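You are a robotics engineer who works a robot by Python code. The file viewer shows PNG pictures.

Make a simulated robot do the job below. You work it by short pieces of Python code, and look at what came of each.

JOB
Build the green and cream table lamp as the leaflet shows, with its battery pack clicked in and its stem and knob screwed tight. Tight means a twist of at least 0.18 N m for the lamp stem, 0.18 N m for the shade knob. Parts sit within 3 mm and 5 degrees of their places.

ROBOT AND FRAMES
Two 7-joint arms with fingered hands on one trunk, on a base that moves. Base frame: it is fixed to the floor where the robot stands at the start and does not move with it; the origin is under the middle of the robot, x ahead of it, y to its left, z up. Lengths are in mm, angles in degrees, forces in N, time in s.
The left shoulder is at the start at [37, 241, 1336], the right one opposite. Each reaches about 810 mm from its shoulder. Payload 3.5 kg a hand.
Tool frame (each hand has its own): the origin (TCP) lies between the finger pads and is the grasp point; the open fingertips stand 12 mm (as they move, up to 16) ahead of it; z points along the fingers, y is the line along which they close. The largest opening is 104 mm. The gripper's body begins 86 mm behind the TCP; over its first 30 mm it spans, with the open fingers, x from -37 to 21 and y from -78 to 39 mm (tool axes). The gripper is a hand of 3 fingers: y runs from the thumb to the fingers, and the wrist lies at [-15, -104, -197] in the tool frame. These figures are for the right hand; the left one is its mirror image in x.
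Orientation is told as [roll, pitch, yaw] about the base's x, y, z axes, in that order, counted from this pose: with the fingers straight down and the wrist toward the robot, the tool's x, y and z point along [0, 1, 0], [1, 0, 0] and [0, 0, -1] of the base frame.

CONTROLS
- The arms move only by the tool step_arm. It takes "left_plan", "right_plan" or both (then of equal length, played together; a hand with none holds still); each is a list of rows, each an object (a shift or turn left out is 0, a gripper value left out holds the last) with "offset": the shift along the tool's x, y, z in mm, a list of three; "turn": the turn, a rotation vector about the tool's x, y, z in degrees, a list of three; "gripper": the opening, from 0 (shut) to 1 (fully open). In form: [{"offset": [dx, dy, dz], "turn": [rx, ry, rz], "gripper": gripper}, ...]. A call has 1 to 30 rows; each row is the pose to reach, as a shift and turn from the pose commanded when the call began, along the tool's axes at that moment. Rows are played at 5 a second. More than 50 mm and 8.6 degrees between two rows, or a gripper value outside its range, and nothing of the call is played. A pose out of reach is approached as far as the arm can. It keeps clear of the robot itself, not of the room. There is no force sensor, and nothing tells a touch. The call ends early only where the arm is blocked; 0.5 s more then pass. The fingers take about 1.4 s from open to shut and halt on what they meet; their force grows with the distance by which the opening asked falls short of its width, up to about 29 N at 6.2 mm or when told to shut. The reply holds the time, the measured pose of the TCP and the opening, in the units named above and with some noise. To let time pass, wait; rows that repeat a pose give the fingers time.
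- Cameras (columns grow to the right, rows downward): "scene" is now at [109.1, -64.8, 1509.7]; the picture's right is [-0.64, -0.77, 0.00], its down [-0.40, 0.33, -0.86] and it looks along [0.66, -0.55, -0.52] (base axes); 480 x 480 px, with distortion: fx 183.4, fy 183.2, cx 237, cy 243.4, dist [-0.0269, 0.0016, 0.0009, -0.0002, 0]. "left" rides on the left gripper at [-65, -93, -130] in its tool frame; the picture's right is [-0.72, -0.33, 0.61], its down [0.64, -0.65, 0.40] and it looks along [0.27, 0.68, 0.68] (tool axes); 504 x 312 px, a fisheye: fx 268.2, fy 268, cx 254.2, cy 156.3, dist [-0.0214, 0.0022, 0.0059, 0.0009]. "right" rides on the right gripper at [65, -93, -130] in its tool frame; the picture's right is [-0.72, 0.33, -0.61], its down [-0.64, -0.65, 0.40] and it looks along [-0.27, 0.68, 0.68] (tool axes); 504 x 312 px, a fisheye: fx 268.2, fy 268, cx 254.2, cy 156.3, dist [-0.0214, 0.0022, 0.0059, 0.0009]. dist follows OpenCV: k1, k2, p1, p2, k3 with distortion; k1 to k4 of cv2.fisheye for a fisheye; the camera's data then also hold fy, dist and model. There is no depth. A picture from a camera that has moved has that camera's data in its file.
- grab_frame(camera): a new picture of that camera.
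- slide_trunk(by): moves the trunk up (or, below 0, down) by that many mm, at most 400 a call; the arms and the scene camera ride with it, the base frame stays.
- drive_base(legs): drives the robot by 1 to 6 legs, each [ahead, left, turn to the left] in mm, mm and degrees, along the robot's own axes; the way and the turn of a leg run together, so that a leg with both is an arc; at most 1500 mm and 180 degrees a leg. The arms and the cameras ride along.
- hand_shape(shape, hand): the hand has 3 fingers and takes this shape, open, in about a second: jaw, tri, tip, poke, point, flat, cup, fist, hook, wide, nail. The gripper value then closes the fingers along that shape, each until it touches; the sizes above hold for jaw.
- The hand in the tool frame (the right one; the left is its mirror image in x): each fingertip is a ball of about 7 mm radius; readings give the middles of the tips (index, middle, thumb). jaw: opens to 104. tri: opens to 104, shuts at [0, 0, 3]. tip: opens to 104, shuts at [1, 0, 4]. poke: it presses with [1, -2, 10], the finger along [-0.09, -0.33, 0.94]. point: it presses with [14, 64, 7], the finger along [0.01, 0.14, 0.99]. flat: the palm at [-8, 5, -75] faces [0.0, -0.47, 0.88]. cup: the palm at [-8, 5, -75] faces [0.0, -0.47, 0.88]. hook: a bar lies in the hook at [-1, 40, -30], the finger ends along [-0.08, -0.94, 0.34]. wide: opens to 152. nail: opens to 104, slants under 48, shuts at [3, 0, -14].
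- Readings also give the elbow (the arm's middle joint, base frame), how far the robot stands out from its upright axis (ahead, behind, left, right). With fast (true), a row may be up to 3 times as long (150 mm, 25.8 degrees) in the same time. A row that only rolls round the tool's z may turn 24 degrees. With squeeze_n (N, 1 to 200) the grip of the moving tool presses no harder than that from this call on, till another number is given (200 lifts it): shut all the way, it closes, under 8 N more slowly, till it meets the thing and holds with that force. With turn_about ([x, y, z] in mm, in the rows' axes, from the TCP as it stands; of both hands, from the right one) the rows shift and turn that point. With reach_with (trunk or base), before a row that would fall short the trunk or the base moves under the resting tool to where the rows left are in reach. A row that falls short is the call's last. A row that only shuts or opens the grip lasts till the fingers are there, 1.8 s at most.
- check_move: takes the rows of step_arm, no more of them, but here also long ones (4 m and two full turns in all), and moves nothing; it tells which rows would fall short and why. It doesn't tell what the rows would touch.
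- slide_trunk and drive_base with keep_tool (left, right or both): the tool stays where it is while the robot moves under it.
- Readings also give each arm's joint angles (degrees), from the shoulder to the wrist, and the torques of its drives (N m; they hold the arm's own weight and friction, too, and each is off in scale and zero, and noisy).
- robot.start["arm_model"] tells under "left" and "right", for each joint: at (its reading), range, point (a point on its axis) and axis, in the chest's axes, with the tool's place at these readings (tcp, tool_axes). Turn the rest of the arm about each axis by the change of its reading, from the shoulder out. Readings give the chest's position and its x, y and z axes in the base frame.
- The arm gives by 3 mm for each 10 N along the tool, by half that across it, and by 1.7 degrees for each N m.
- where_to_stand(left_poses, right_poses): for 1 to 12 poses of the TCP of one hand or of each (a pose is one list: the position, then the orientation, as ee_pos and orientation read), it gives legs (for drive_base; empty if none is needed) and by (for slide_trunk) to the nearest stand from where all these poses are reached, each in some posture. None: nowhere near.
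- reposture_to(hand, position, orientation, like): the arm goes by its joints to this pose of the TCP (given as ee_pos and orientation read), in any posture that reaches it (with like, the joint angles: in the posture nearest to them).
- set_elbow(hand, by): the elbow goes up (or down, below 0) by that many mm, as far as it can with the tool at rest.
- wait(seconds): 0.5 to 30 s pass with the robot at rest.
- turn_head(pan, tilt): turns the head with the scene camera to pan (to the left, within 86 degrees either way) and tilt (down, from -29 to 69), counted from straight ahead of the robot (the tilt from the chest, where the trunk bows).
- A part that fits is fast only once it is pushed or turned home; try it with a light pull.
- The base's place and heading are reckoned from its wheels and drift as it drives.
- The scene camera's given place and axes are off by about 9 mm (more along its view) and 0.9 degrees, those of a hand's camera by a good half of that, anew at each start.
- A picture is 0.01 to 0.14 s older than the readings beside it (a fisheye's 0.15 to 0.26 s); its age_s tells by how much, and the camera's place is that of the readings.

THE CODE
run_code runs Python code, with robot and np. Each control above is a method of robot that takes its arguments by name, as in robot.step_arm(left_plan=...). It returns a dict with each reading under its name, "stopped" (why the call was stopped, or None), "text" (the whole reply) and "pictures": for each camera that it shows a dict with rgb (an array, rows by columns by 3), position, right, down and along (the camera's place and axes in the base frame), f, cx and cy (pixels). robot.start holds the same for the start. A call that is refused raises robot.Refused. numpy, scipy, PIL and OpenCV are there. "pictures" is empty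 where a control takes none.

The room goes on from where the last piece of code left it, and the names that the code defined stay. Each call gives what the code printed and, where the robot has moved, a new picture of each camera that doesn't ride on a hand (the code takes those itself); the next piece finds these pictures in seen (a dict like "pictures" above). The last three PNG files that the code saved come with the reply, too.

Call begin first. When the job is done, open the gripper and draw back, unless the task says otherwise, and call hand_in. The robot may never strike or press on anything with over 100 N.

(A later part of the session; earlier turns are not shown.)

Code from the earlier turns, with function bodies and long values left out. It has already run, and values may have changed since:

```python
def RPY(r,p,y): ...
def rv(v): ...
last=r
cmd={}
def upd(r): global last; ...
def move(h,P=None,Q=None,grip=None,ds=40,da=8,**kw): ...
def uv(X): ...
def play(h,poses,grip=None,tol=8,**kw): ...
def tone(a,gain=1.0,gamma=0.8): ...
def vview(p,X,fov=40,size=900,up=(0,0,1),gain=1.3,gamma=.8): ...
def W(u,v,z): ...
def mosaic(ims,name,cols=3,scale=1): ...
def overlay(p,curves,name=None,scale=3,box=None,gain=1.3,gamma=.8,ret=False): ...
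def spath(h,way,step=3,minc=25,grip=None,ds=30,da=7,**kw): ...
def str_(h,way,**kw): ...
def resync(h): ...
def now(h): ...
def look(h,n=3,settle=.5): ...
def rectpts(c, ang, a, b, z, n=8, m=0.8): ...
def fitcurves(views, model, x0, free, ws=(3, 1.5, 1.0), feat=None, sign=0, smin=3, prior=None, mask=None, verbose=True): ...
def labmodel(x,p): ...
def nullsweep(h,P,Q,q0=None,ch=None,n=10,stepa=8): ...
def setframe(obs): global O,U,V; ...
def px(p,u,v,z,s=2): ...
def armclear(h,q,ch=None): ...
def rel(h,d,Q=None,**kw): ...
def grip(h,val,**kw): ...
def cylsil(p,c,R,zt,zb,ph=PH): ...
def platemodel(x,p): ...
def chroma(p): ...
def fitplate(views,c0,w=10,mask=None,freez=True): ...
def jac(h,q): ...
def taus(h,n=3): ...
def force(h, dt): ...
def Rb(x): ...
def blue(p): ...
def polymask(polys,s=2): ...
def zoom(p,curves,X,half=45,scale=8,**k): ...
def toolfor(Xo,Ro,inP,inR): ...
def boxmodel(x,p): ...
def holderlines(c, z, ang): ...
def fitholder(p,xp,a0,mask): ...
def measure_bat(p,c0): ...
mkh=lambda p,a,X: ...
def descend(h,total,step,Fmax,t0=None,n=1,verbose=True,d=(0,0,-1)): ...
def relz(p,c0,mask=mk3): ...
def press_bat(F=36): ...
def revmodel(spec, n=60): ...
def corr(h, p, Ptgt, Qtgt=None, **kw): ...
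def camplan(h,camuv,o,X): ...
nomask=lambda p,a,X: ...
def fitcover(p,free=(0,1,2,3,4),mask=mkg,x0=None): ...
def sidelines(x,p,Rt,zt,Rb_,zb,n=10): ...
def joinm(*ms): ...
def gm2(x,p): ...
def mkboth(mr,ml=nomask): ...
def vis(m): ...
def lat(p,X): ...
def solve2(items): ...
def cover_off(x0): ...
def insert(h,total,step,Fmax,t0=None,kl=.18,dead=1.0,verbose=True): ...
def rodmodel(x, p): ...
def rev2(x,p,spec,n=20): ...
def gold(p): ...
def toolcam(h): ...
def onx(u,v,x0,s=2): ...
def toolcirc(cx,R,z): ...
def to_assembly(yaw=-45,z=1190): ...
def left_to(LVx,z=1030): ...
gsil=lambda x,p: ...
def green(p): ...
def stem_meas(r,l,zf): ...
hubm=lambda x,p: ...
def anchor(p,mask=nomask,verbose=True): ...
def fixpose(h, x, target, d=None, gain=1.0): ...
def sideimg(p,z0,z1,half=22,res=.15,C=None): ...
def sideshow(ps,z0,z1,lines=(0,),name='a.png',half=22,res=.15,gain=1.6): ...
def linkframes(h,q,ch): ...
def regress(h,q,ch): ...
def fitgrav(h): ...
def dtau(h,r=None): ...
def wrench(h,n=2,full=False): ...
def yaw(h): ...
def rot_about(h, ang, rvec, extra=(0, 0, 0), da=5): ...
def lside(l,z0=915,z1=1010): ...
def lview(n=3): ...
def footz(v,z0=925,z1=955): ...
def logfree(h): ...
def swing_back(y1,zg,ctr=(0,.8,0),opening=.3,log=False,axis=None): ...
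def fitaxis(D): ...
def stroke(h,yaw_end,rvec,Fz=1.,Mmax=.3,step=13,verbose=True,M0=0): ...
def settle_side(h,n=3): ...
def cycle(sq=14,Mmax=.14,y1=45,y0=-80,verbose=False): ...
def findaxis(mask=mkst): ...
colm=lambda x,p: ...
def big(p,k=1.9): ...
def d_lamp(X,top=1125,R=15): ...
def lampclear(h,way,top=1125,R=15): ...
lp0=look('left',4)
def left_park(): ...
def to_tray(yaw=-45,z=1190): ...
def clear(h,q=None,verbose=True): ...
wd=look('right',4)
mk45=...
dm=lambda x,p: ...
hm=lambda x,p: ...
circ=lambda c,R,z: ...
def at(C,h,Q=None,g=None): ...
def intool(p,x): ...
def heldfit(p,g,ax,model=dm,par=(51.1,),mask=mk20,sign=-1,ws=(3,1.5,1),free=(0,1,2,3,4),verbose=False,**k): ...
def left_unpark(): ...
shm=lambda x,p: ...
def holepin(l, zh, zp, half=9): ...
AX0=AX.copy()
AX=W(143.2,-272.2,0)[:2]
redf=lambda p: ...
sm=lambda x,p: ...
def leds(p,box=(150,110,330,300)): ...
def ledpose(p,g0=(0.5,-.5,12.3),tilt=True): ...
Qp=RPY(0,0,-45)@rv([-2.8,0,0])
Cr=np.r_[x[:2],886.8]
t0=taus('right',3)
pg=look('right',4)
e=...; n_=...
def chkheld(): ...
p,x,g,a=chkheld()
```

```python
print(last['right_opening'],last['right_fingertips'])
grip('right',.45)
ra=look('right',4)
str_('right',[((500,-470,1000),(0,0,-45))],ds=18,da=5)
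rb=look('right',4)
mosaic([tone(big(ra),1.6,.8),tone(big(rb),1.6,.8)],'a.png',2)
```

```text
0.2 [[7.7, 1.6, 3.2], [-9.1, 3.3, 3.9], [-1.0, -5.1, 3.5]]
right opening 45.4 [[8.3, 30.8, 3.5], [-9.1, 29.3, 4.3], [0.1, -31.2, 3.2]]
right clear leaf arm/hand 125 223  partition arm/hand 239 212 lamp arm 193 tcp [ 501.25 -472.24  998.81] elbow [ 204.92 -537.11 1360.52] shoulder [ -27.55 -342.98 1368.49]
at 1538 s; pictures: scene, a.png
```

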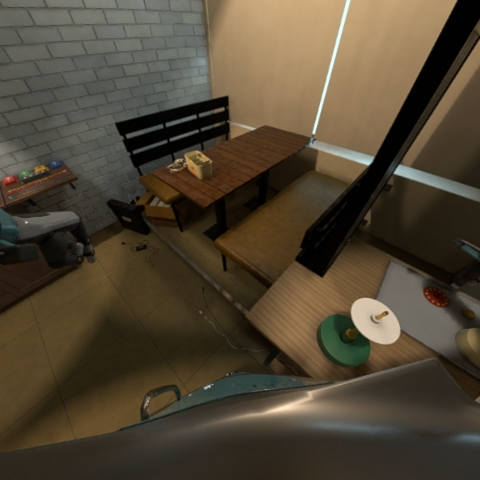

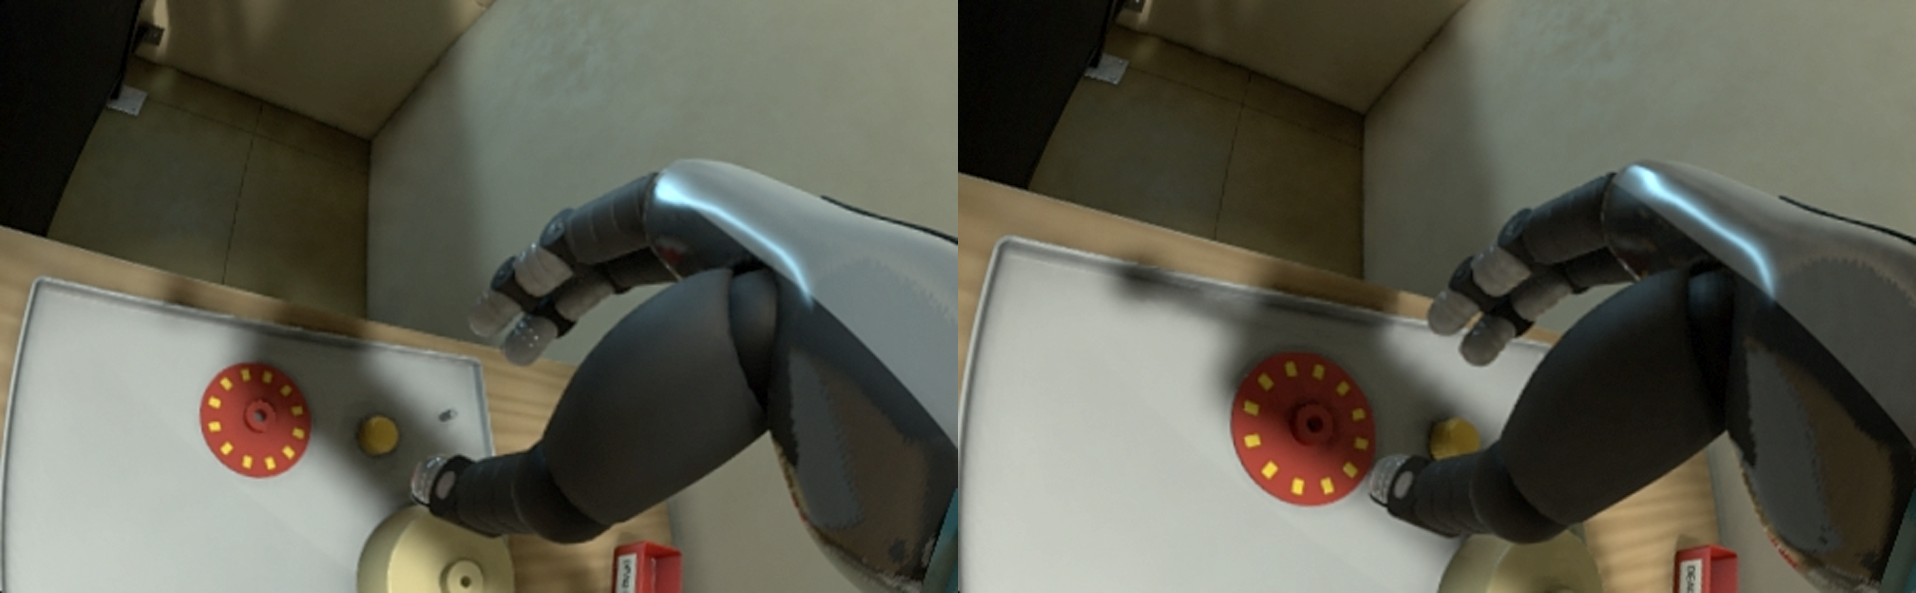

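```python
c=px(rb,1314-958,424,896,s=1.9);print(uv(c))
Cr=np.r_[c[:2],886.8]
Qp=RPY(0,0,-45)@rv([-1.5,0,0]);gp=np.array([0.2,-.5,3.6])
grip('right',.29)
spath('right',[(at(Cr,950),Qp),(at(Cr,912),Qp)],ds=15,da=5)
p=look('right',4);x,e,n_=ledpose(p,g0=tuple(intool(p,np.r_[Cr[:2],887.8,0,0])[0]),tilt=False);print(x.round(2),e,n_)
Cr=np.r_[x[:2],886.8]
move('right',at(Cr,903),Qp,ds=6)
p=look('right',3);corr('right',p,at(Cr,903),Qp)
t0=taus('right',3)
rel('right',[0,0,-4])
d,F=descend('right',9,1,1.5,t0)
grip('right',0,squeeze_n=3)
grip('right',0,squeeze_n=3)
print(force('right',taus('right',2)-t0))
p,x,g,a=chkheld()
d,F=descend('right',3,1,8,t0)
p,x,g,a=chkheld()
rel('right',[0,0,4],ds=1);rel('right',[0,0,5],ds=2)
for i in range(2): p,x,g,a=chkheld();upd(robot.wait(seconds=2))
overlay(p,[],'a.png',scale=5,box=(150,110,330,290),gain=2.5)
```

```text
[ 512.87 -476.9   896.  ]
right opening 31.7 [[7.4, 22.4, 4.3], [-8.7, 21.9, 4.3], [-0.1, -21.9, 2.1]]
right clear leaf arm/hand 105 216  partition arm/hand 244 217 lamp arm 166 tcp [ 513.55 -479.5   915.37] elbow [ 237.65 -481.84 1323.31] shoulder [ -27.84 -343.05 1368.52]
[ 864.67 -852.04  887.14    0.      0.      4.48] 0.05031588256638031 8
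moved 1.0 cmdz 900.9 pos [ 865.   -852.58  900.11] F [ 0.87 -0.33 -1.75] t7 -0.01
moved 2.0 cmdz 899.9 pos [ 865.03 -852.62  900.14] F [ 0.47 -0.01 -0.75] t7 0.00
moved 3.0 cmdz 898.9 pos [ 865.24 -853.07  899.71] F [ 3.44 -1.25 -2.06] t7 -0.09
moved 4.0 cmdz 897.9 pos [ 864.62 -852.38  899.48] F [0.16 0.82 3.85] t7 -0.07
right opening 15.7 [[8.0, 16.7, 4.2], [-8.8, 18.5, 3.5], [-0.6, -12.7, 2.5]]
right opening 13.2 [[9.7, 16.0, 3.9], [-8.8, 18.5, 3.5], [0.1, -9.9, 2.0]]
[0.7  0.08 2.8 ]
[-0.03  3.26 11.39] [-0.01  0.03 -1.  ] [0.5 0.1 5. ] 7 [[9.7, 16.0, 3.9], [-8.8, 18.5, 3.5], [0.1, -9.9, 2.0]]
moved 1.0 cmdz 896.9 pos [ 865.64 -852.63  899.46] F [1.02 0.03 2.85] t7 -0.03
moved 2.0 cmdz 895.9 pos [ 865.33 -853.53  899.46] F [0.51 0.3  4.87] t7 -0.04
moved 3.0 cmdz 894.9 pos [ 865.54 -852.66  899.21] F [-0.06  0.63  7.2 ] t7 -0.08
[-0.23  3.14 11.39] [-0.    0.04 -1.  ] [0.6 0.3 4.9] 7 [[9.7, 16.0, 3.9], [-9.0, 17.8, 4.0], [0.1, -9.9, 2.0]]
[-0.14  2.79 11.43] [-0.    0.04 -1.  ] [0.3 0.4 5. ] 7 [[9.7, 16.0, 3.9], [-9.0, 17.8, 4.0], [0.1, -9.9, 2.0]]
[-0.23  3.03 11.81] [-0.01  0.03 -1.  ] [0.3 0.2 5.1] 7 [[9.7, 16.0, 3.9], [-9.0, 17.8, 4.0], [0.1, -9.9, 2.0]]
at 1564 s; pictures: scene, a.png
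```

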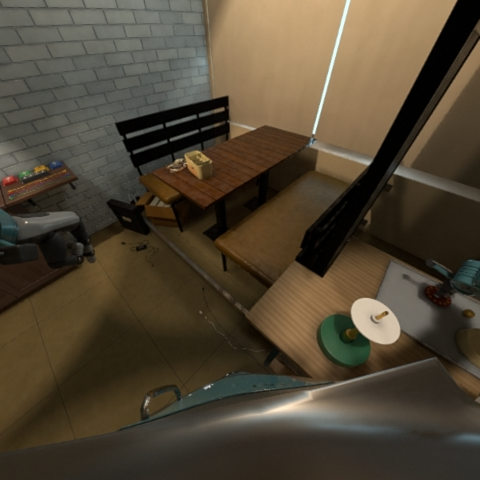

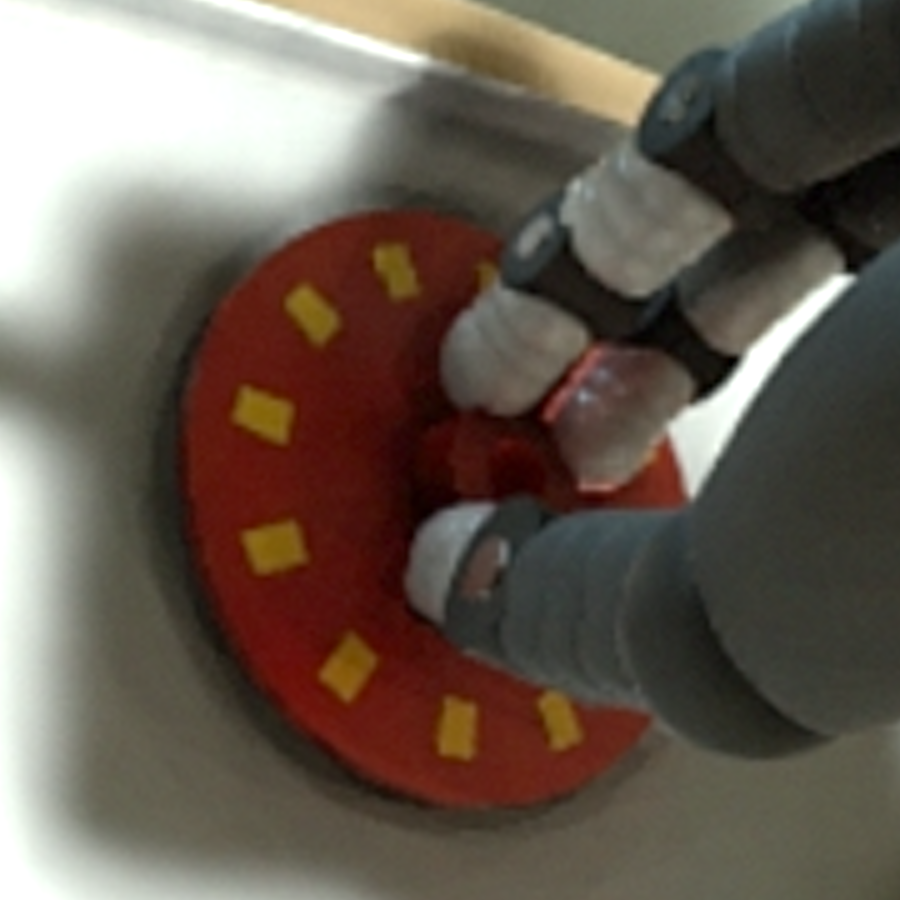

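```python
print(x[2])
for i in range(6):
    rel('right',[-20,15,6],ds=25);rel('right',[20,-15,-6],ds=25)
    p,x,g,a=chkheld()
    if g[2]>13: break
```

```text
892.9994889138452
[-0.28  3.01 11.77] [ 0.    0.03 -1.  ] [-0.   0.5  5.2] 7 [[9.7, 16.0, 3.9], [-9.0, 17.8, 4.0], [0.1, -9.9, 2.0]]
[-0.41  2.95 11.89] [ 0.    0.03 -1.  ] [-0.1  0.3  5.2] 7 [[9.7, 16.0, 3.9], [-9.0, 17.8, 4.0], [0.1, -9.9, 2.0]]
[-0.2   2.7  11.65] [-0.02  0.02 -1.  ] [ 0.5 -1.1  7.1] 7 [[8.9, 15.0, 3.7], [-9.0, 17.8, 4.0], [-0.7, -10.9, 3.9]]
[ 0.24  2.63 11.72] [-0.03  0.01 -1.  ] [ 0.2 -1.7  4.3] 7 [[8.9, 15.0, 3.7], [-9.0, 17.8, 4.0], [0.8, -10.8, 3.5]]
[ 0.01  3.08 12.07] [-0.03 -0.02 -1.  ] [-0.8 -2.6  5.6] 7 [[8.9, 15.0, 3.7], [-9.0, 17.8, 4.0], [-0.2, -11.0, 2.6]]
[-0.04  3.18 12.26] [-0.03 -0.02 -1.  ] [-0.7 -3.   5.6] 7 [[8.9, 15.0, 3.7], [-9.0, 17.8, 4.0], [-0.2, -11.0, 2.6]]
at 1576 s; pictures: scene
```

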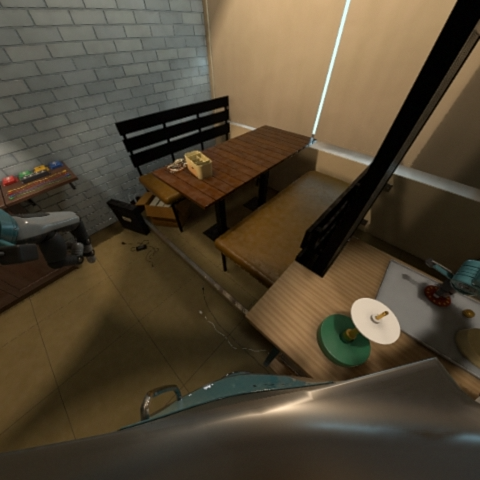

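```python
ck=px(ra,379,434,905,s=1.9);print('knob',uv(ck),'peg',uv(px(ra,444,417,885,s=1.9)),'far rim',uv(px(ra,400,338,893,s=1.9)),uv(px(ra,480,360,893,s=1.9)))
ims=[zoom(p,[],np.r_[ck[:2],895],half=22,scale=12,gain=2.2) for p in (ra,rb,wd,lp0)][:3]
ims.append(vview(lp0,W(504,-561,895)+np.r_[-5,-14,0],fov=10,size=528,gain=2)['rgb'])
mosaic(ims,'a.png',2)
```

```text
knob [ 506.61 -561.5   905.  ] peg [ 530.39 -634.87  885.  ] far rim [ 591.27 -592.01  893.  ] [ 584.45 -675.19  893.  ]
at 1576 s; pictures: a.png
```

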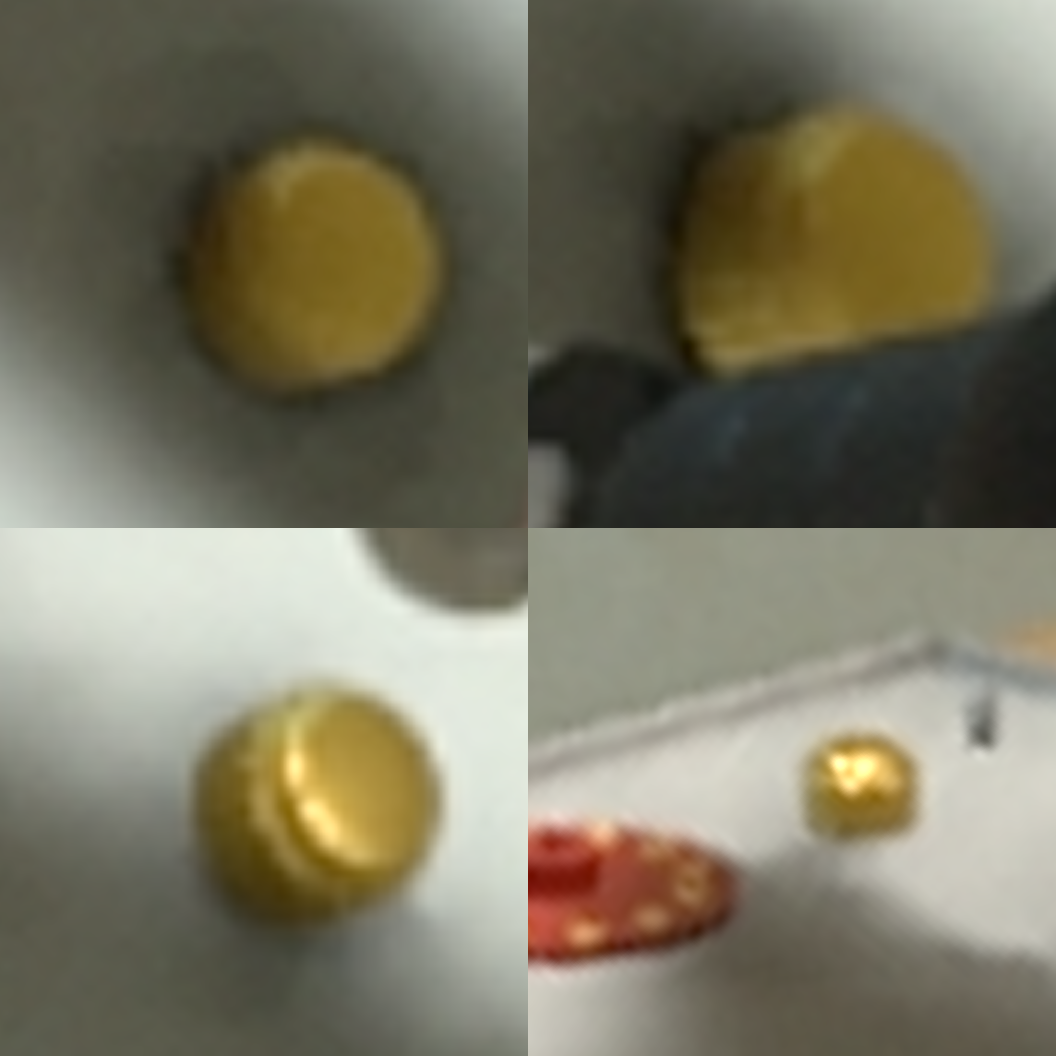

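```python
yel=lambda p:np.repeat((p['rgb'][...,0].astype(float)-p['rgb'][...,2])[...,None],3,2)
def km(x,p):  # x: base centre, tilt, R body, h body, R cap, h cap
    return joinm(rev2(x,p,[(x[5],0,x[5],0,'near'),(x[7],x[8],x[7],x[8],'far')],36),sidelines(x,p,x[5],x[6],x[5],1,6))
x0=np.r_[ck[:2],884.7,0,0,14,16,11.5,20]
xk,_=fitcurves([ra,rb],km,x0,[0,1,5,8],ws=(4,2.5,1.5,1),feat=yel,sign=-1,mask=mk45,smin=2)
print(uv(xk[:3]))
mosaic([zoom(p,[km(xk,p)[0][km(xk,p)[3]],circ(xk,11,xk[2]+xk[8])],np.r_[ck[:2],895],half=22,scale=14,gain=2.2) for p in (ra,rb)],'a.png',2)
```

```text
fit [840.47, -940.71, 884.7, 0.0, 0.0, 12.81, 16.0, 11.5, 15.31] sd [0.09, 0.2, 0.1, 0.34] n 74 med 0.22 inl 0.89
[ 509.28 -568.28  884.7 ]
at 1576 s; pictures: a.png
```

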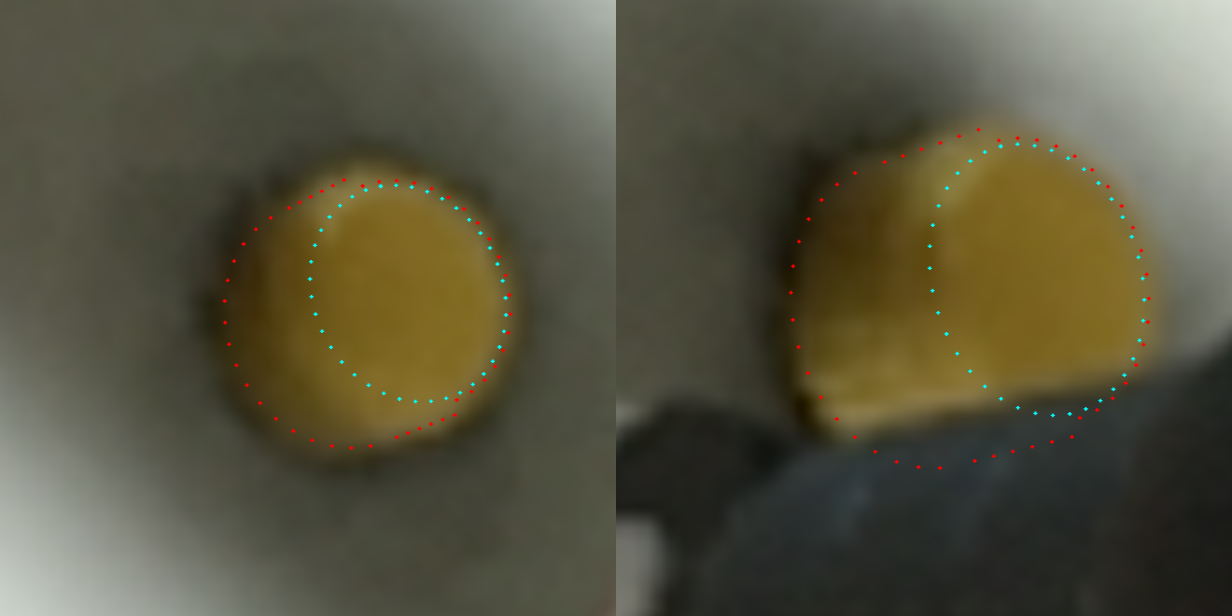

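```python
CK=xk[:2].copy()
p,x,g,a=chkheld()
assert g[2]<12.9
rel('right',[0,0,912-x[2]],ds=6)
fixpose('right',np.r_[x[:2],912,x[3:5]*0],np.r_[CK,912]) if False else rel('right',np.r_[CK-x[:2],0],ds=12)
p,x,g,a=chkheld();print(x.round(1))
fixpose('right',x,np.r_[CK,907.5])
t0=taus('right',2)
for i in range(9):
    p=look('right',2);x,e,n_=ledpose(p);F=force('right',taus('right',1)-t0);print(x.round(1),intool(p,x)[0],'tcp z',p['pose'][0][2].round(1),'cmd',cmd['right'][0][2].round(1),F)
    if F[2]>1.0: break
    rel('right',np.r_[(CK-x[:2])*.5,-.8])
overlay(p,[circ(CK,13,900)],'a.png',scale=5,box=(150,110,330,290),gain=2.5)
```

```text
[-0.02  3.28 12.34] [-0.03 -0.02 -1.  ] [-0.9 -3.1  5.7] 7 [[8.9, 15.0, 3.7], [-9.0, 17.8, 4.0], [-0.2, -11.0, 2.6]]
[-0.04  3.93 13.03] [-0.04 -0.08 -1.  ] [-2.5 -5.7  6.2] 7 [[8.9, 15.0, 3.7], [-9.0, 17.8, 4.0], [-0.2, -10.8, 4.0]]
[ 840.5 -942.4  911.1   -2.5   -5.7    6.2]
[ 840.9 -940.4  907.4    2.4    2.1    7.4] [-0.44  3.95 13.04] tcp z 920.7 cmd 920.1 [ 1.07 -0.91 -2.02]
[ 840.9 -940.2  907.7    2.6    2.5    7.5] [-0.32  3.76 12.76] tcp z 920.7 cmd 919.3 [ 1.11 -1.   -2.28]
[ 839.8 -941.1  907.8    2.9    2.6    7.3] [-0.12  3.67 12.02] tcp z 920.0 cmd 918.5 [ 1.24 -0.44  0.45]
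[ 840.  -940.9  907.7    2.2    3.     6.8] [ 0.04  3.46 11.69] tcp z 919.6 cmd 917.7 [ 1.4  -0.53  1.92]
at 1588 s; pictures: scene, a.png
```

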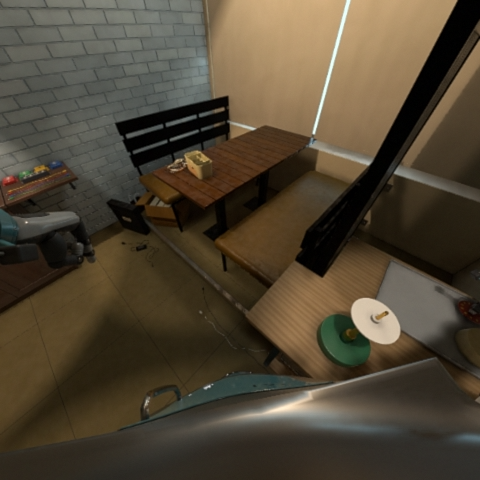

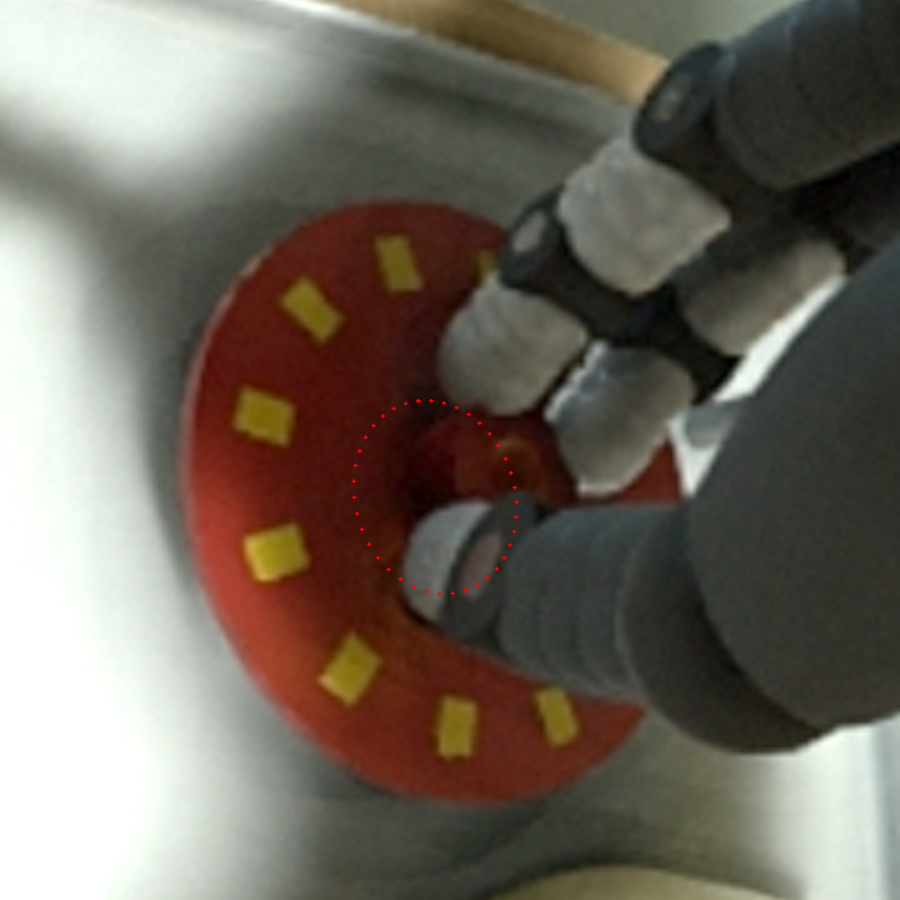

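```python
fixpose('right',x,np.r_[CK,x[2]+.8])
p,x,g,a=chkheld();print(x.round(1))
P,Q=cmd['right']
play('right',[(P+[0,0,.3],Q),(P+[0,0,.6],Q),(P+[0,0,1.2],Q),(P+[0,0,2],Q)],grip=.27)
upd(robot.wait(seconds=.6));print(last['right_opening'])
rel('right',[0,0,16],ds=5)
p=look('right',4);x,e,n_=ledpose(p,g0=tuple(intool(p,np.r_[CK,907.7,0,0])[0]));print(x.round(2),e,n_)
overlay(p,[circ(CK,13,904)],'a.png',scale=5,box=(130,110,330,300),gain=2.2)
```

```text
[-0.16  3.21 11.6 ] [-0.01 -0.   -1.  ] [-0.4  1.2  5.6] 7 [[9.6, 15.1, 4.2], [-8.7, 17.0, 3.1], [-0.1, -10.8, 2.9]]
[ 840.3 -940.   908.5   -0.4    1.2    5.6]
30.7
[ 839.72 -940.19  907.53    1.1     1.68    5.52] 0.04069972110431763 9
at 1594 s; pictures: scene, a.png
```

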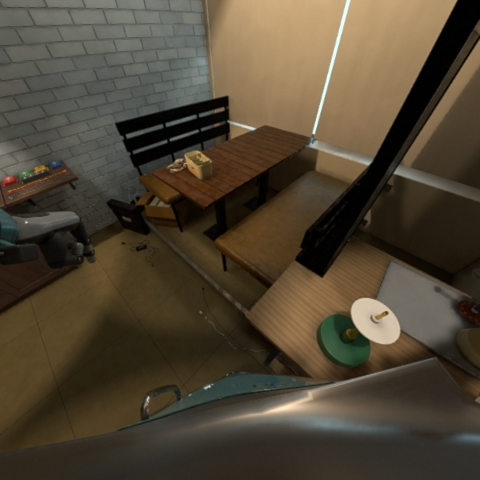

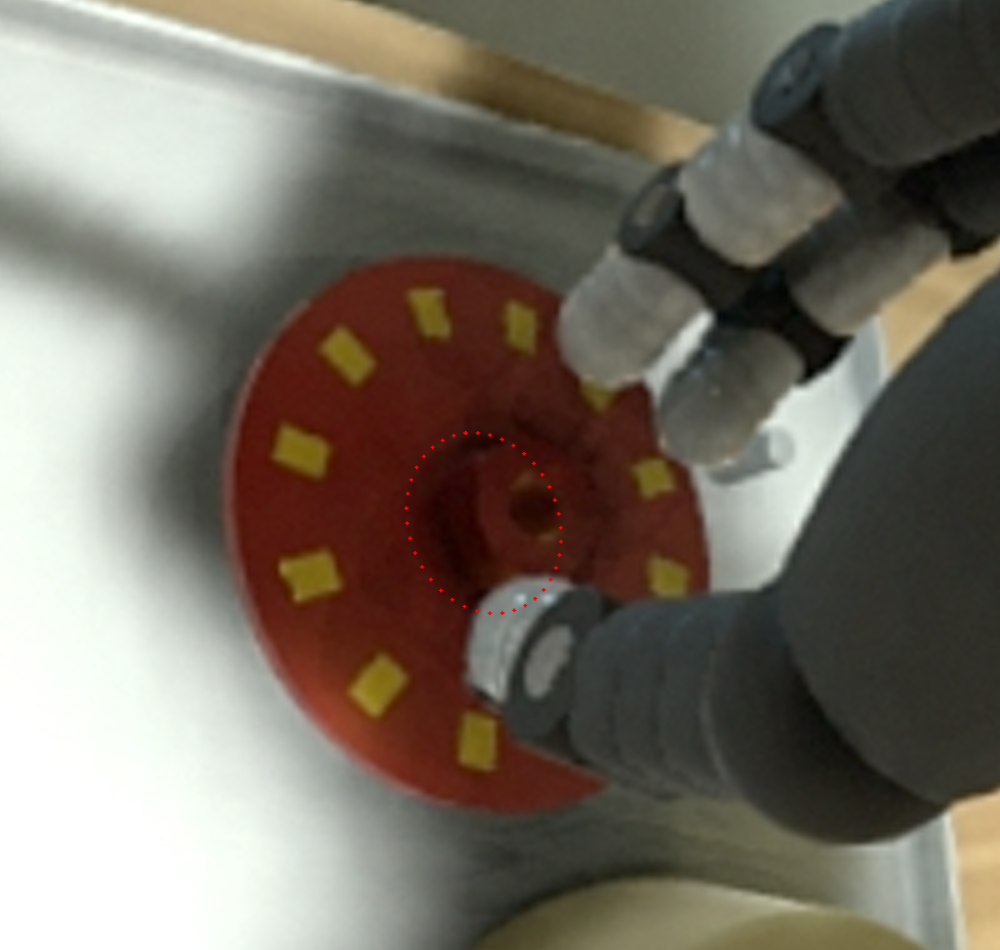

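```python
Cr=np.r_[x[:2],907.4]
Qc=RPY(0,0,-45);gc=np.array([0,-.5,3.6])
grip('right',.95)
move('right',at(Cr,920,Qc,gc),Qc,ds=6)
p=look('right',3);corr('right',p,at(Cr,920,Qc,gc),Qc)
rel('right',[0,0,-19.3],ds=5)
p=look('right',3);x,e,n_=ledpose(p,g0=tuple(intool(p,np.r_[Cr,0,0])[0]));print(x.round(2),intool(p,x),p['tips'])
p1=p
grip('right',.84,squeeze_n=5);print(last['right_fingertips'])
p=look('right',3);x,e,n_=ledpose(p,g0=tuple(intool(p,np.r_[Cr,0,0])[0]));print(x.round(2),intool(p,x),p['tips'])
mosaic([overlay(q,[],scale=4,box=(140,90,370,312),gain=2.2,ret=True) for q in (p1,p)],'a.png',2)
```

```text
right opening 96.5 [[8.6, 54.9, 3.7], [-9.3, 56.3, 3.3], [0.3, -57.5, 1.7]]
[ 840.54 -940.97  906.95    1.04    1.77    5.33] (array([-0.35,  0.84, -3.35]), array([ 0.  ,  0.04, -1.  ])) [[  8.6  54.9   3.7]
 [ -9.3  56.3   3.3]
 [  0.3 -57.5   1.7]]
right opening 86.5 [[9.1, 51.2, 3.5], [-9.3, 50.0, 4.2], [-0.5, -47.7, 4.2]]
[[9.1, 51.2, 3.5], [-9.3, 50.0, 4.2], [-0.5, -47.7, 4.2]]
[ 840.14 -940.36  907.19    0.72    0.89    5.11] (array([-0.19,  0.13, -3.58]), array([-0.  ,  0.02, -1.  ])) [[  9.1  51.2   3.5]
 [ -9.7  50.9   4.3]
 [  0.1 -52.4   3. ]]
at 1600 s; pictures: scene, a.png
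```

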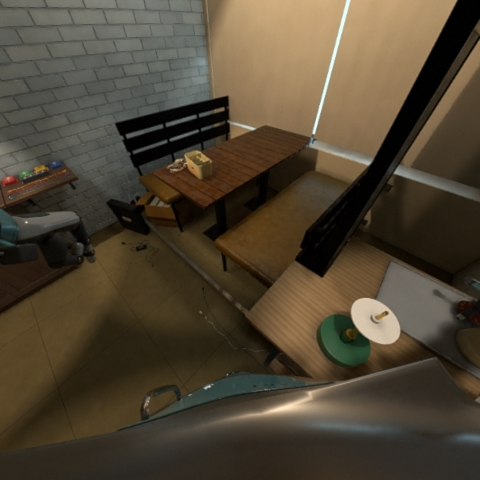

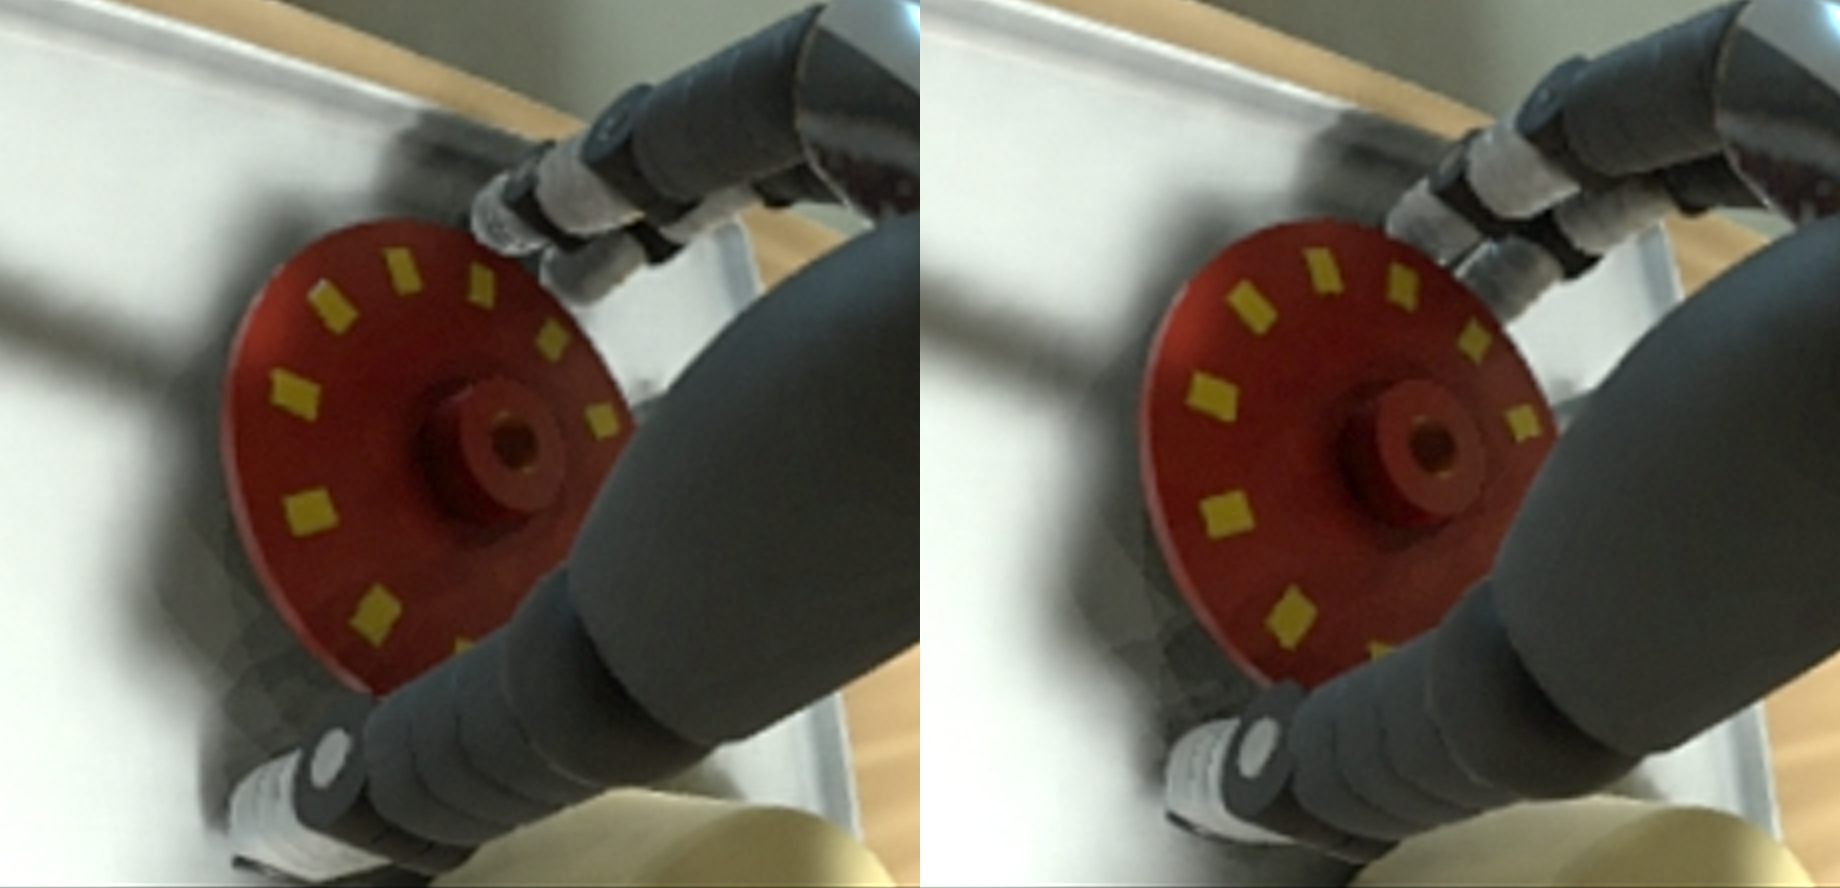

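```python
def chkheld(n=3):
    global gred
    p=look('right',n);x,e,n_=ledpose(p,g0=tuple(gred));g,a=intool(p,x);gred=g;print(g,a,x.round(1),n_,p['tips'].round(1).tolist());return p,x,g,a
gred=np.array([0,0,-3.5])
grip('right',0,squeeze_n=5)
p,x,g,a=chkheld()
rel('right',[0,0,3],ds=1.5)
p,x,g,a=chkheld()
for i in range(5):
    rel('right',[-6,4,8],ds=25);rel('right',[6,-4,-8],ds=25)
    p,x,g,a=chkheld()
overlay(p,[],'a.png',scale=4,box=(140,90,370,312),gain=2.2)
```

```text
right opening 71.2 [[8.8, 43.2, 4.3], [-9.6, 41.0, 4.0], [-0.4, -43.7, 3.2]]
[ 1.27  0.05 -5.87] [ 0.2  -0.01 -0.98] [ 841.1 -939.3  909.4   -8.8    8.3    5.3] 7 [[8.8, 43.2, 4.3], [-9.0, 40.0, 5.0], [-0.6, -42.9, 2.9]]
[ 1.34  0.2  -6.04] [ 0.2  -0.02 -0.98] [ 840.8 -939.6  912.5   -9.3    8.     5.6] 6 [[8.8, 43.2, 4.3], [-9.0, 40.0, 5.0], [-0.6, -42.9, 2.9]]
[ 1.21  0.39 -5.87] [ 0.21 -0.02 -0.98] [ 841.  -939.5  912.2   -9.6    8.1    5.5] 7 [[8.8, 43.2, 4.3], [-9.0, 40.0, 5.0], [-0.6, -42.9, 2.9]]
[ 1.17  0.46 -5.24] [ 0.23 -0.03 -0.97] [ 840.8 -940.1  911.7  -10.6    8.5    5. ] 6 [[8.9, 42.2, 4.2], [-8.1, 39.4, 3.5], [0.6, -42.3, 3.1]]
[ 1.54 -0.13 -6.23] [ 0.23 -0.02 -0.97] [ 841.  -939.6  912.5  -10.3    8.9    4.8] 6 [[8.9, 42.2, 4.2], [-8.1, 39.4, 3.5], [1.0, -42.9, 2.4]]
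[ 0.56  0.33 -5.7 ] [ 0.22 -0.03 -0.98] [ 841.2 -941.7  913.4  -10.2    8.1    5.6] 6 [[7.7, 42.6, 4.0], [-8.1, 39.4, 3.5], [-0.7, -43.8, 3.1]]
[ 1.5  -0.15 -6.22] [ 0.27 -0.02 -0.96] [ 841.8 -938.9  912.5  -11.7   10.6    4.6] 6 [[8.1, 42.7, 4.4], [-8.1, 39.4, 3.5], [0.8, -43.6, 2.5]]
at 1612 s; pictures: scene, a.png
```

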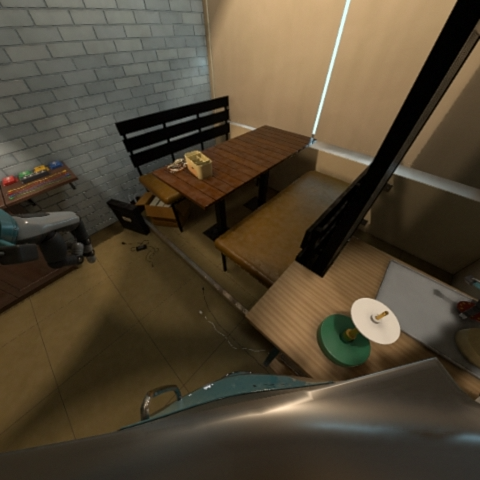

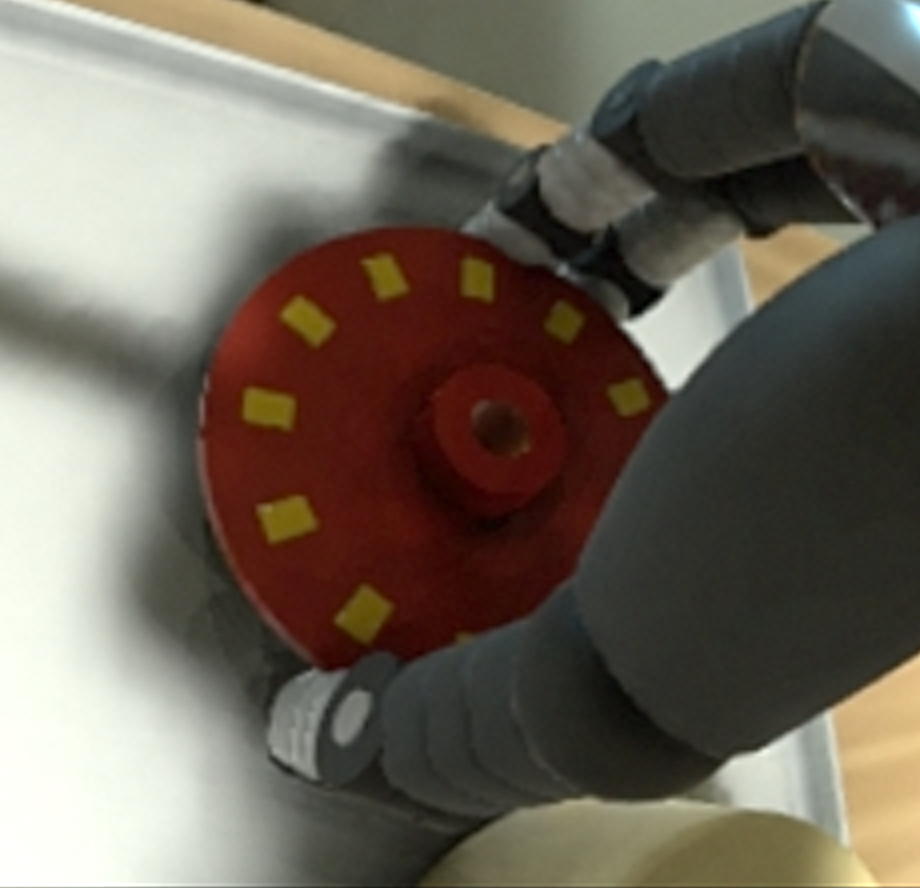

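```python
grip('right',0,squeeze_n=2)
p,x,g,a=chkheld()
t0=taus('right',2)
for i in range(5):
    rel('right',np.r_[(CK-x[:2])*.5,-1.5]);p,x,g,a=chkheld(2);F=force('right',taus('right',1)-t0);print('   ',p['pose'][0][2].round(1),F)
    if F[2]>3: break
overlay(p,[],'a.png',scale=4,box=(140,90,370,312),gain=2.2)
```

```text
right opening 69.4 [[8.1, 42.7, 4.4], [-8.7, 39.7, 4.5], [0.0, -44.1, 3.7]]
[ 1.22 -0.13 -5.95] [ 0.22 -0.02 -0.98] [ 841.6 -939.2  912.3   -9.8    8.6    5.6] 7 [[8.1, 42.7, 4.4], [-8.7, 39.7, 4.5], [0.0, -44.1, 3.7]]
[ 1.11 -0.6  -6.29] [ 0.2  -0.01 -0.98] [ 840.4 -939.6  912.3   -8.8    8.3    4.9] 7 [[9.4, 41.5, 4.1], [-8.7, 39.7, 4.5], [0.0, -44.1, 3.7]]
    906.0 [ 0.68 -0.5  -1.06]
[ 0.63 -0.33 -5.45] [ 0.17 -0.02 -0.98] [ 840.5 -941.   909.4   -8.     6.6    5.2] 8 [[9.4, 41.5, 4.1], [-8.7, 40.6, 4.0], [0.0, -44.1, 3.7]]
    903.9 [-0.21  0.13 -0.01]
[ 0.7  -0.45 -5.74] [ 0.16 -0.02 -0.99] [ 840.5 -940.7  908.3   -7.6    6.2    5.2] 7 [[9.4, 41.5, 4.1], [-8.7, 40.6, 4.0], [0.0, -44.1, 3.7]]
    902.6 [ 0.53 -0.2  -0.77]
[ 0.58 -0.04 -7.29] [ 0.07 -0.05 -1.  ] [ 840.3 -939.7  908.    -5.1    1.     5.8] 7 [[9.4, 41.5, 4.1], [-8.7, 40.6, 4.0], [0.0, -44.1, 3.7]]
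    900.7 [ 0.46 -0.26 -0.69]
[ 0.55  0.52 -8.99] [ 0.07 -0.09 -0.99] [ 840.9 -941.3  908.6   -6.4   -0.6    6.8] 6 [[9.3, 41.2, 4.2], [-9.7, 40.0, 3.7], [-0.8, -43.1, 2.6]]
    899.7 [ 0.19 -0.06 -0.68]
at 1622 s; pictures: scene, a.png
```

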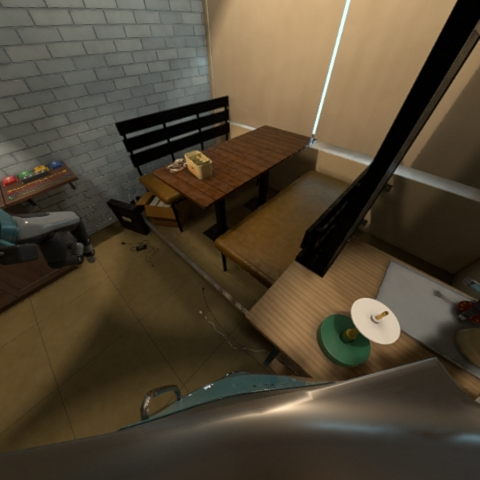

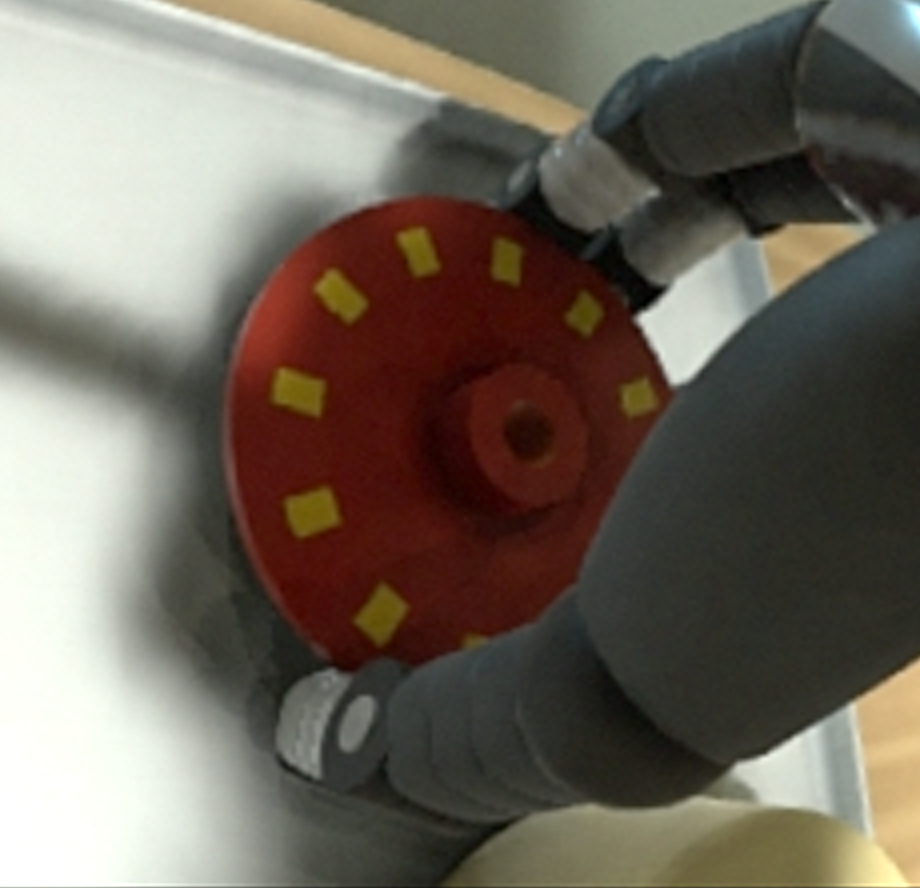

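```python
grip('right',0,squeeze_n=3)
rel('right',[0,0,5],ds=1.5)
p,x,g,a=chkheld()
for i in range(7):
    rel('right',[-10,8,12],ds=25);rel('right',[10,-8,-12],ds=25)
    p,x,g,a=chkheld()
overlay(p,[],'a.png',scale=4,box=(140,90,370,312),gain=2.2)
```

```text
right opening 68.2 [[9.3, 41.2, 4.2], [-9.4, 39.3, 4.3], [-0.2, -41.9, 2.9]]
[ 1.23  0.46 -8.84] [ 0.07 -0.08 -0.99] [ 842.3 -940.5  913.1   -6.5   -0.3    6.2] 8 [[9.3, 41.2, 4.2], [-8.9, 37.8, 4.3], [-0.2, -41.9, 2.9]]
[ 1.12  0.46 -8.74] [ 0.07 -0.08 -0.99] [ 839.7 -942.1  912.7   -6.3   -0.3    6.3] 8 [[9.3, 41.2, 4.2], [-8.9, 37.8, 4.3], [-0.2, -41.9, 2.9]]
[ 0.99  0.57 -8.57] [ 0.06 -0.09 -0.99] [ 841.  -941.7  912.1   -6.3   -0.7    6.3] 8 [[9.3, 41.2, 4.2], [-8.9, 37.8, 4.3], [-0.2, -41.9, 2.9]]
[ 0.98  0.51 -8.62] [ 0.06 -0.09 -0.99] [ 839.3 -940.9  911.6   -6.2   -0.7    6.4] 8 [[9.3, 41.2, 4.2], [-8.9, 37.8, 4.3], [-0.2, -41.9, 2.9]]
[ 0.95  0.41 -8.71] [ 0.06 -0.08 -0.99] [ 840.6 -941.9  912.9   -6.1   -0.5    6.2] 8 [[9.3, 41.2, 4.2], [-8.9, 37.8, 4.3], [-0.2, -41.9, 2.9]]
[ 0.92  0.32 -8.98] [ 0.06 -0.08 -0.99] [ 841.  -941.3  912.7   -5.8   -0.6    5.3] 8 [[7.9, 41.0, 4.1], [-8.9, 37.8, 4.3], [1.5, -41.8, 2.2]]
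[ 0.6   0.3  -8.94] [ 0.05 -0.08 -0.99] [ 840.8 -942.2  913.    -5.8   -0.9    5.9] 8 [[7.9, 41.0, 4.1], [-8.9, 37.8, 4.3], [1.5, -41.8, 2.2]]
[-0.    0.99 -8.84] [ 0.06 -0.09 -0.99] [ 839.6 -941.8  912.5   -6.    -1.     6.9] 8 [[8.5, 41.4, 4.2], [-8.9, 37.8, 4.3], [-1.8, -41.3, 3.0]]
at 1636 s; pictures: scene, a.png
```

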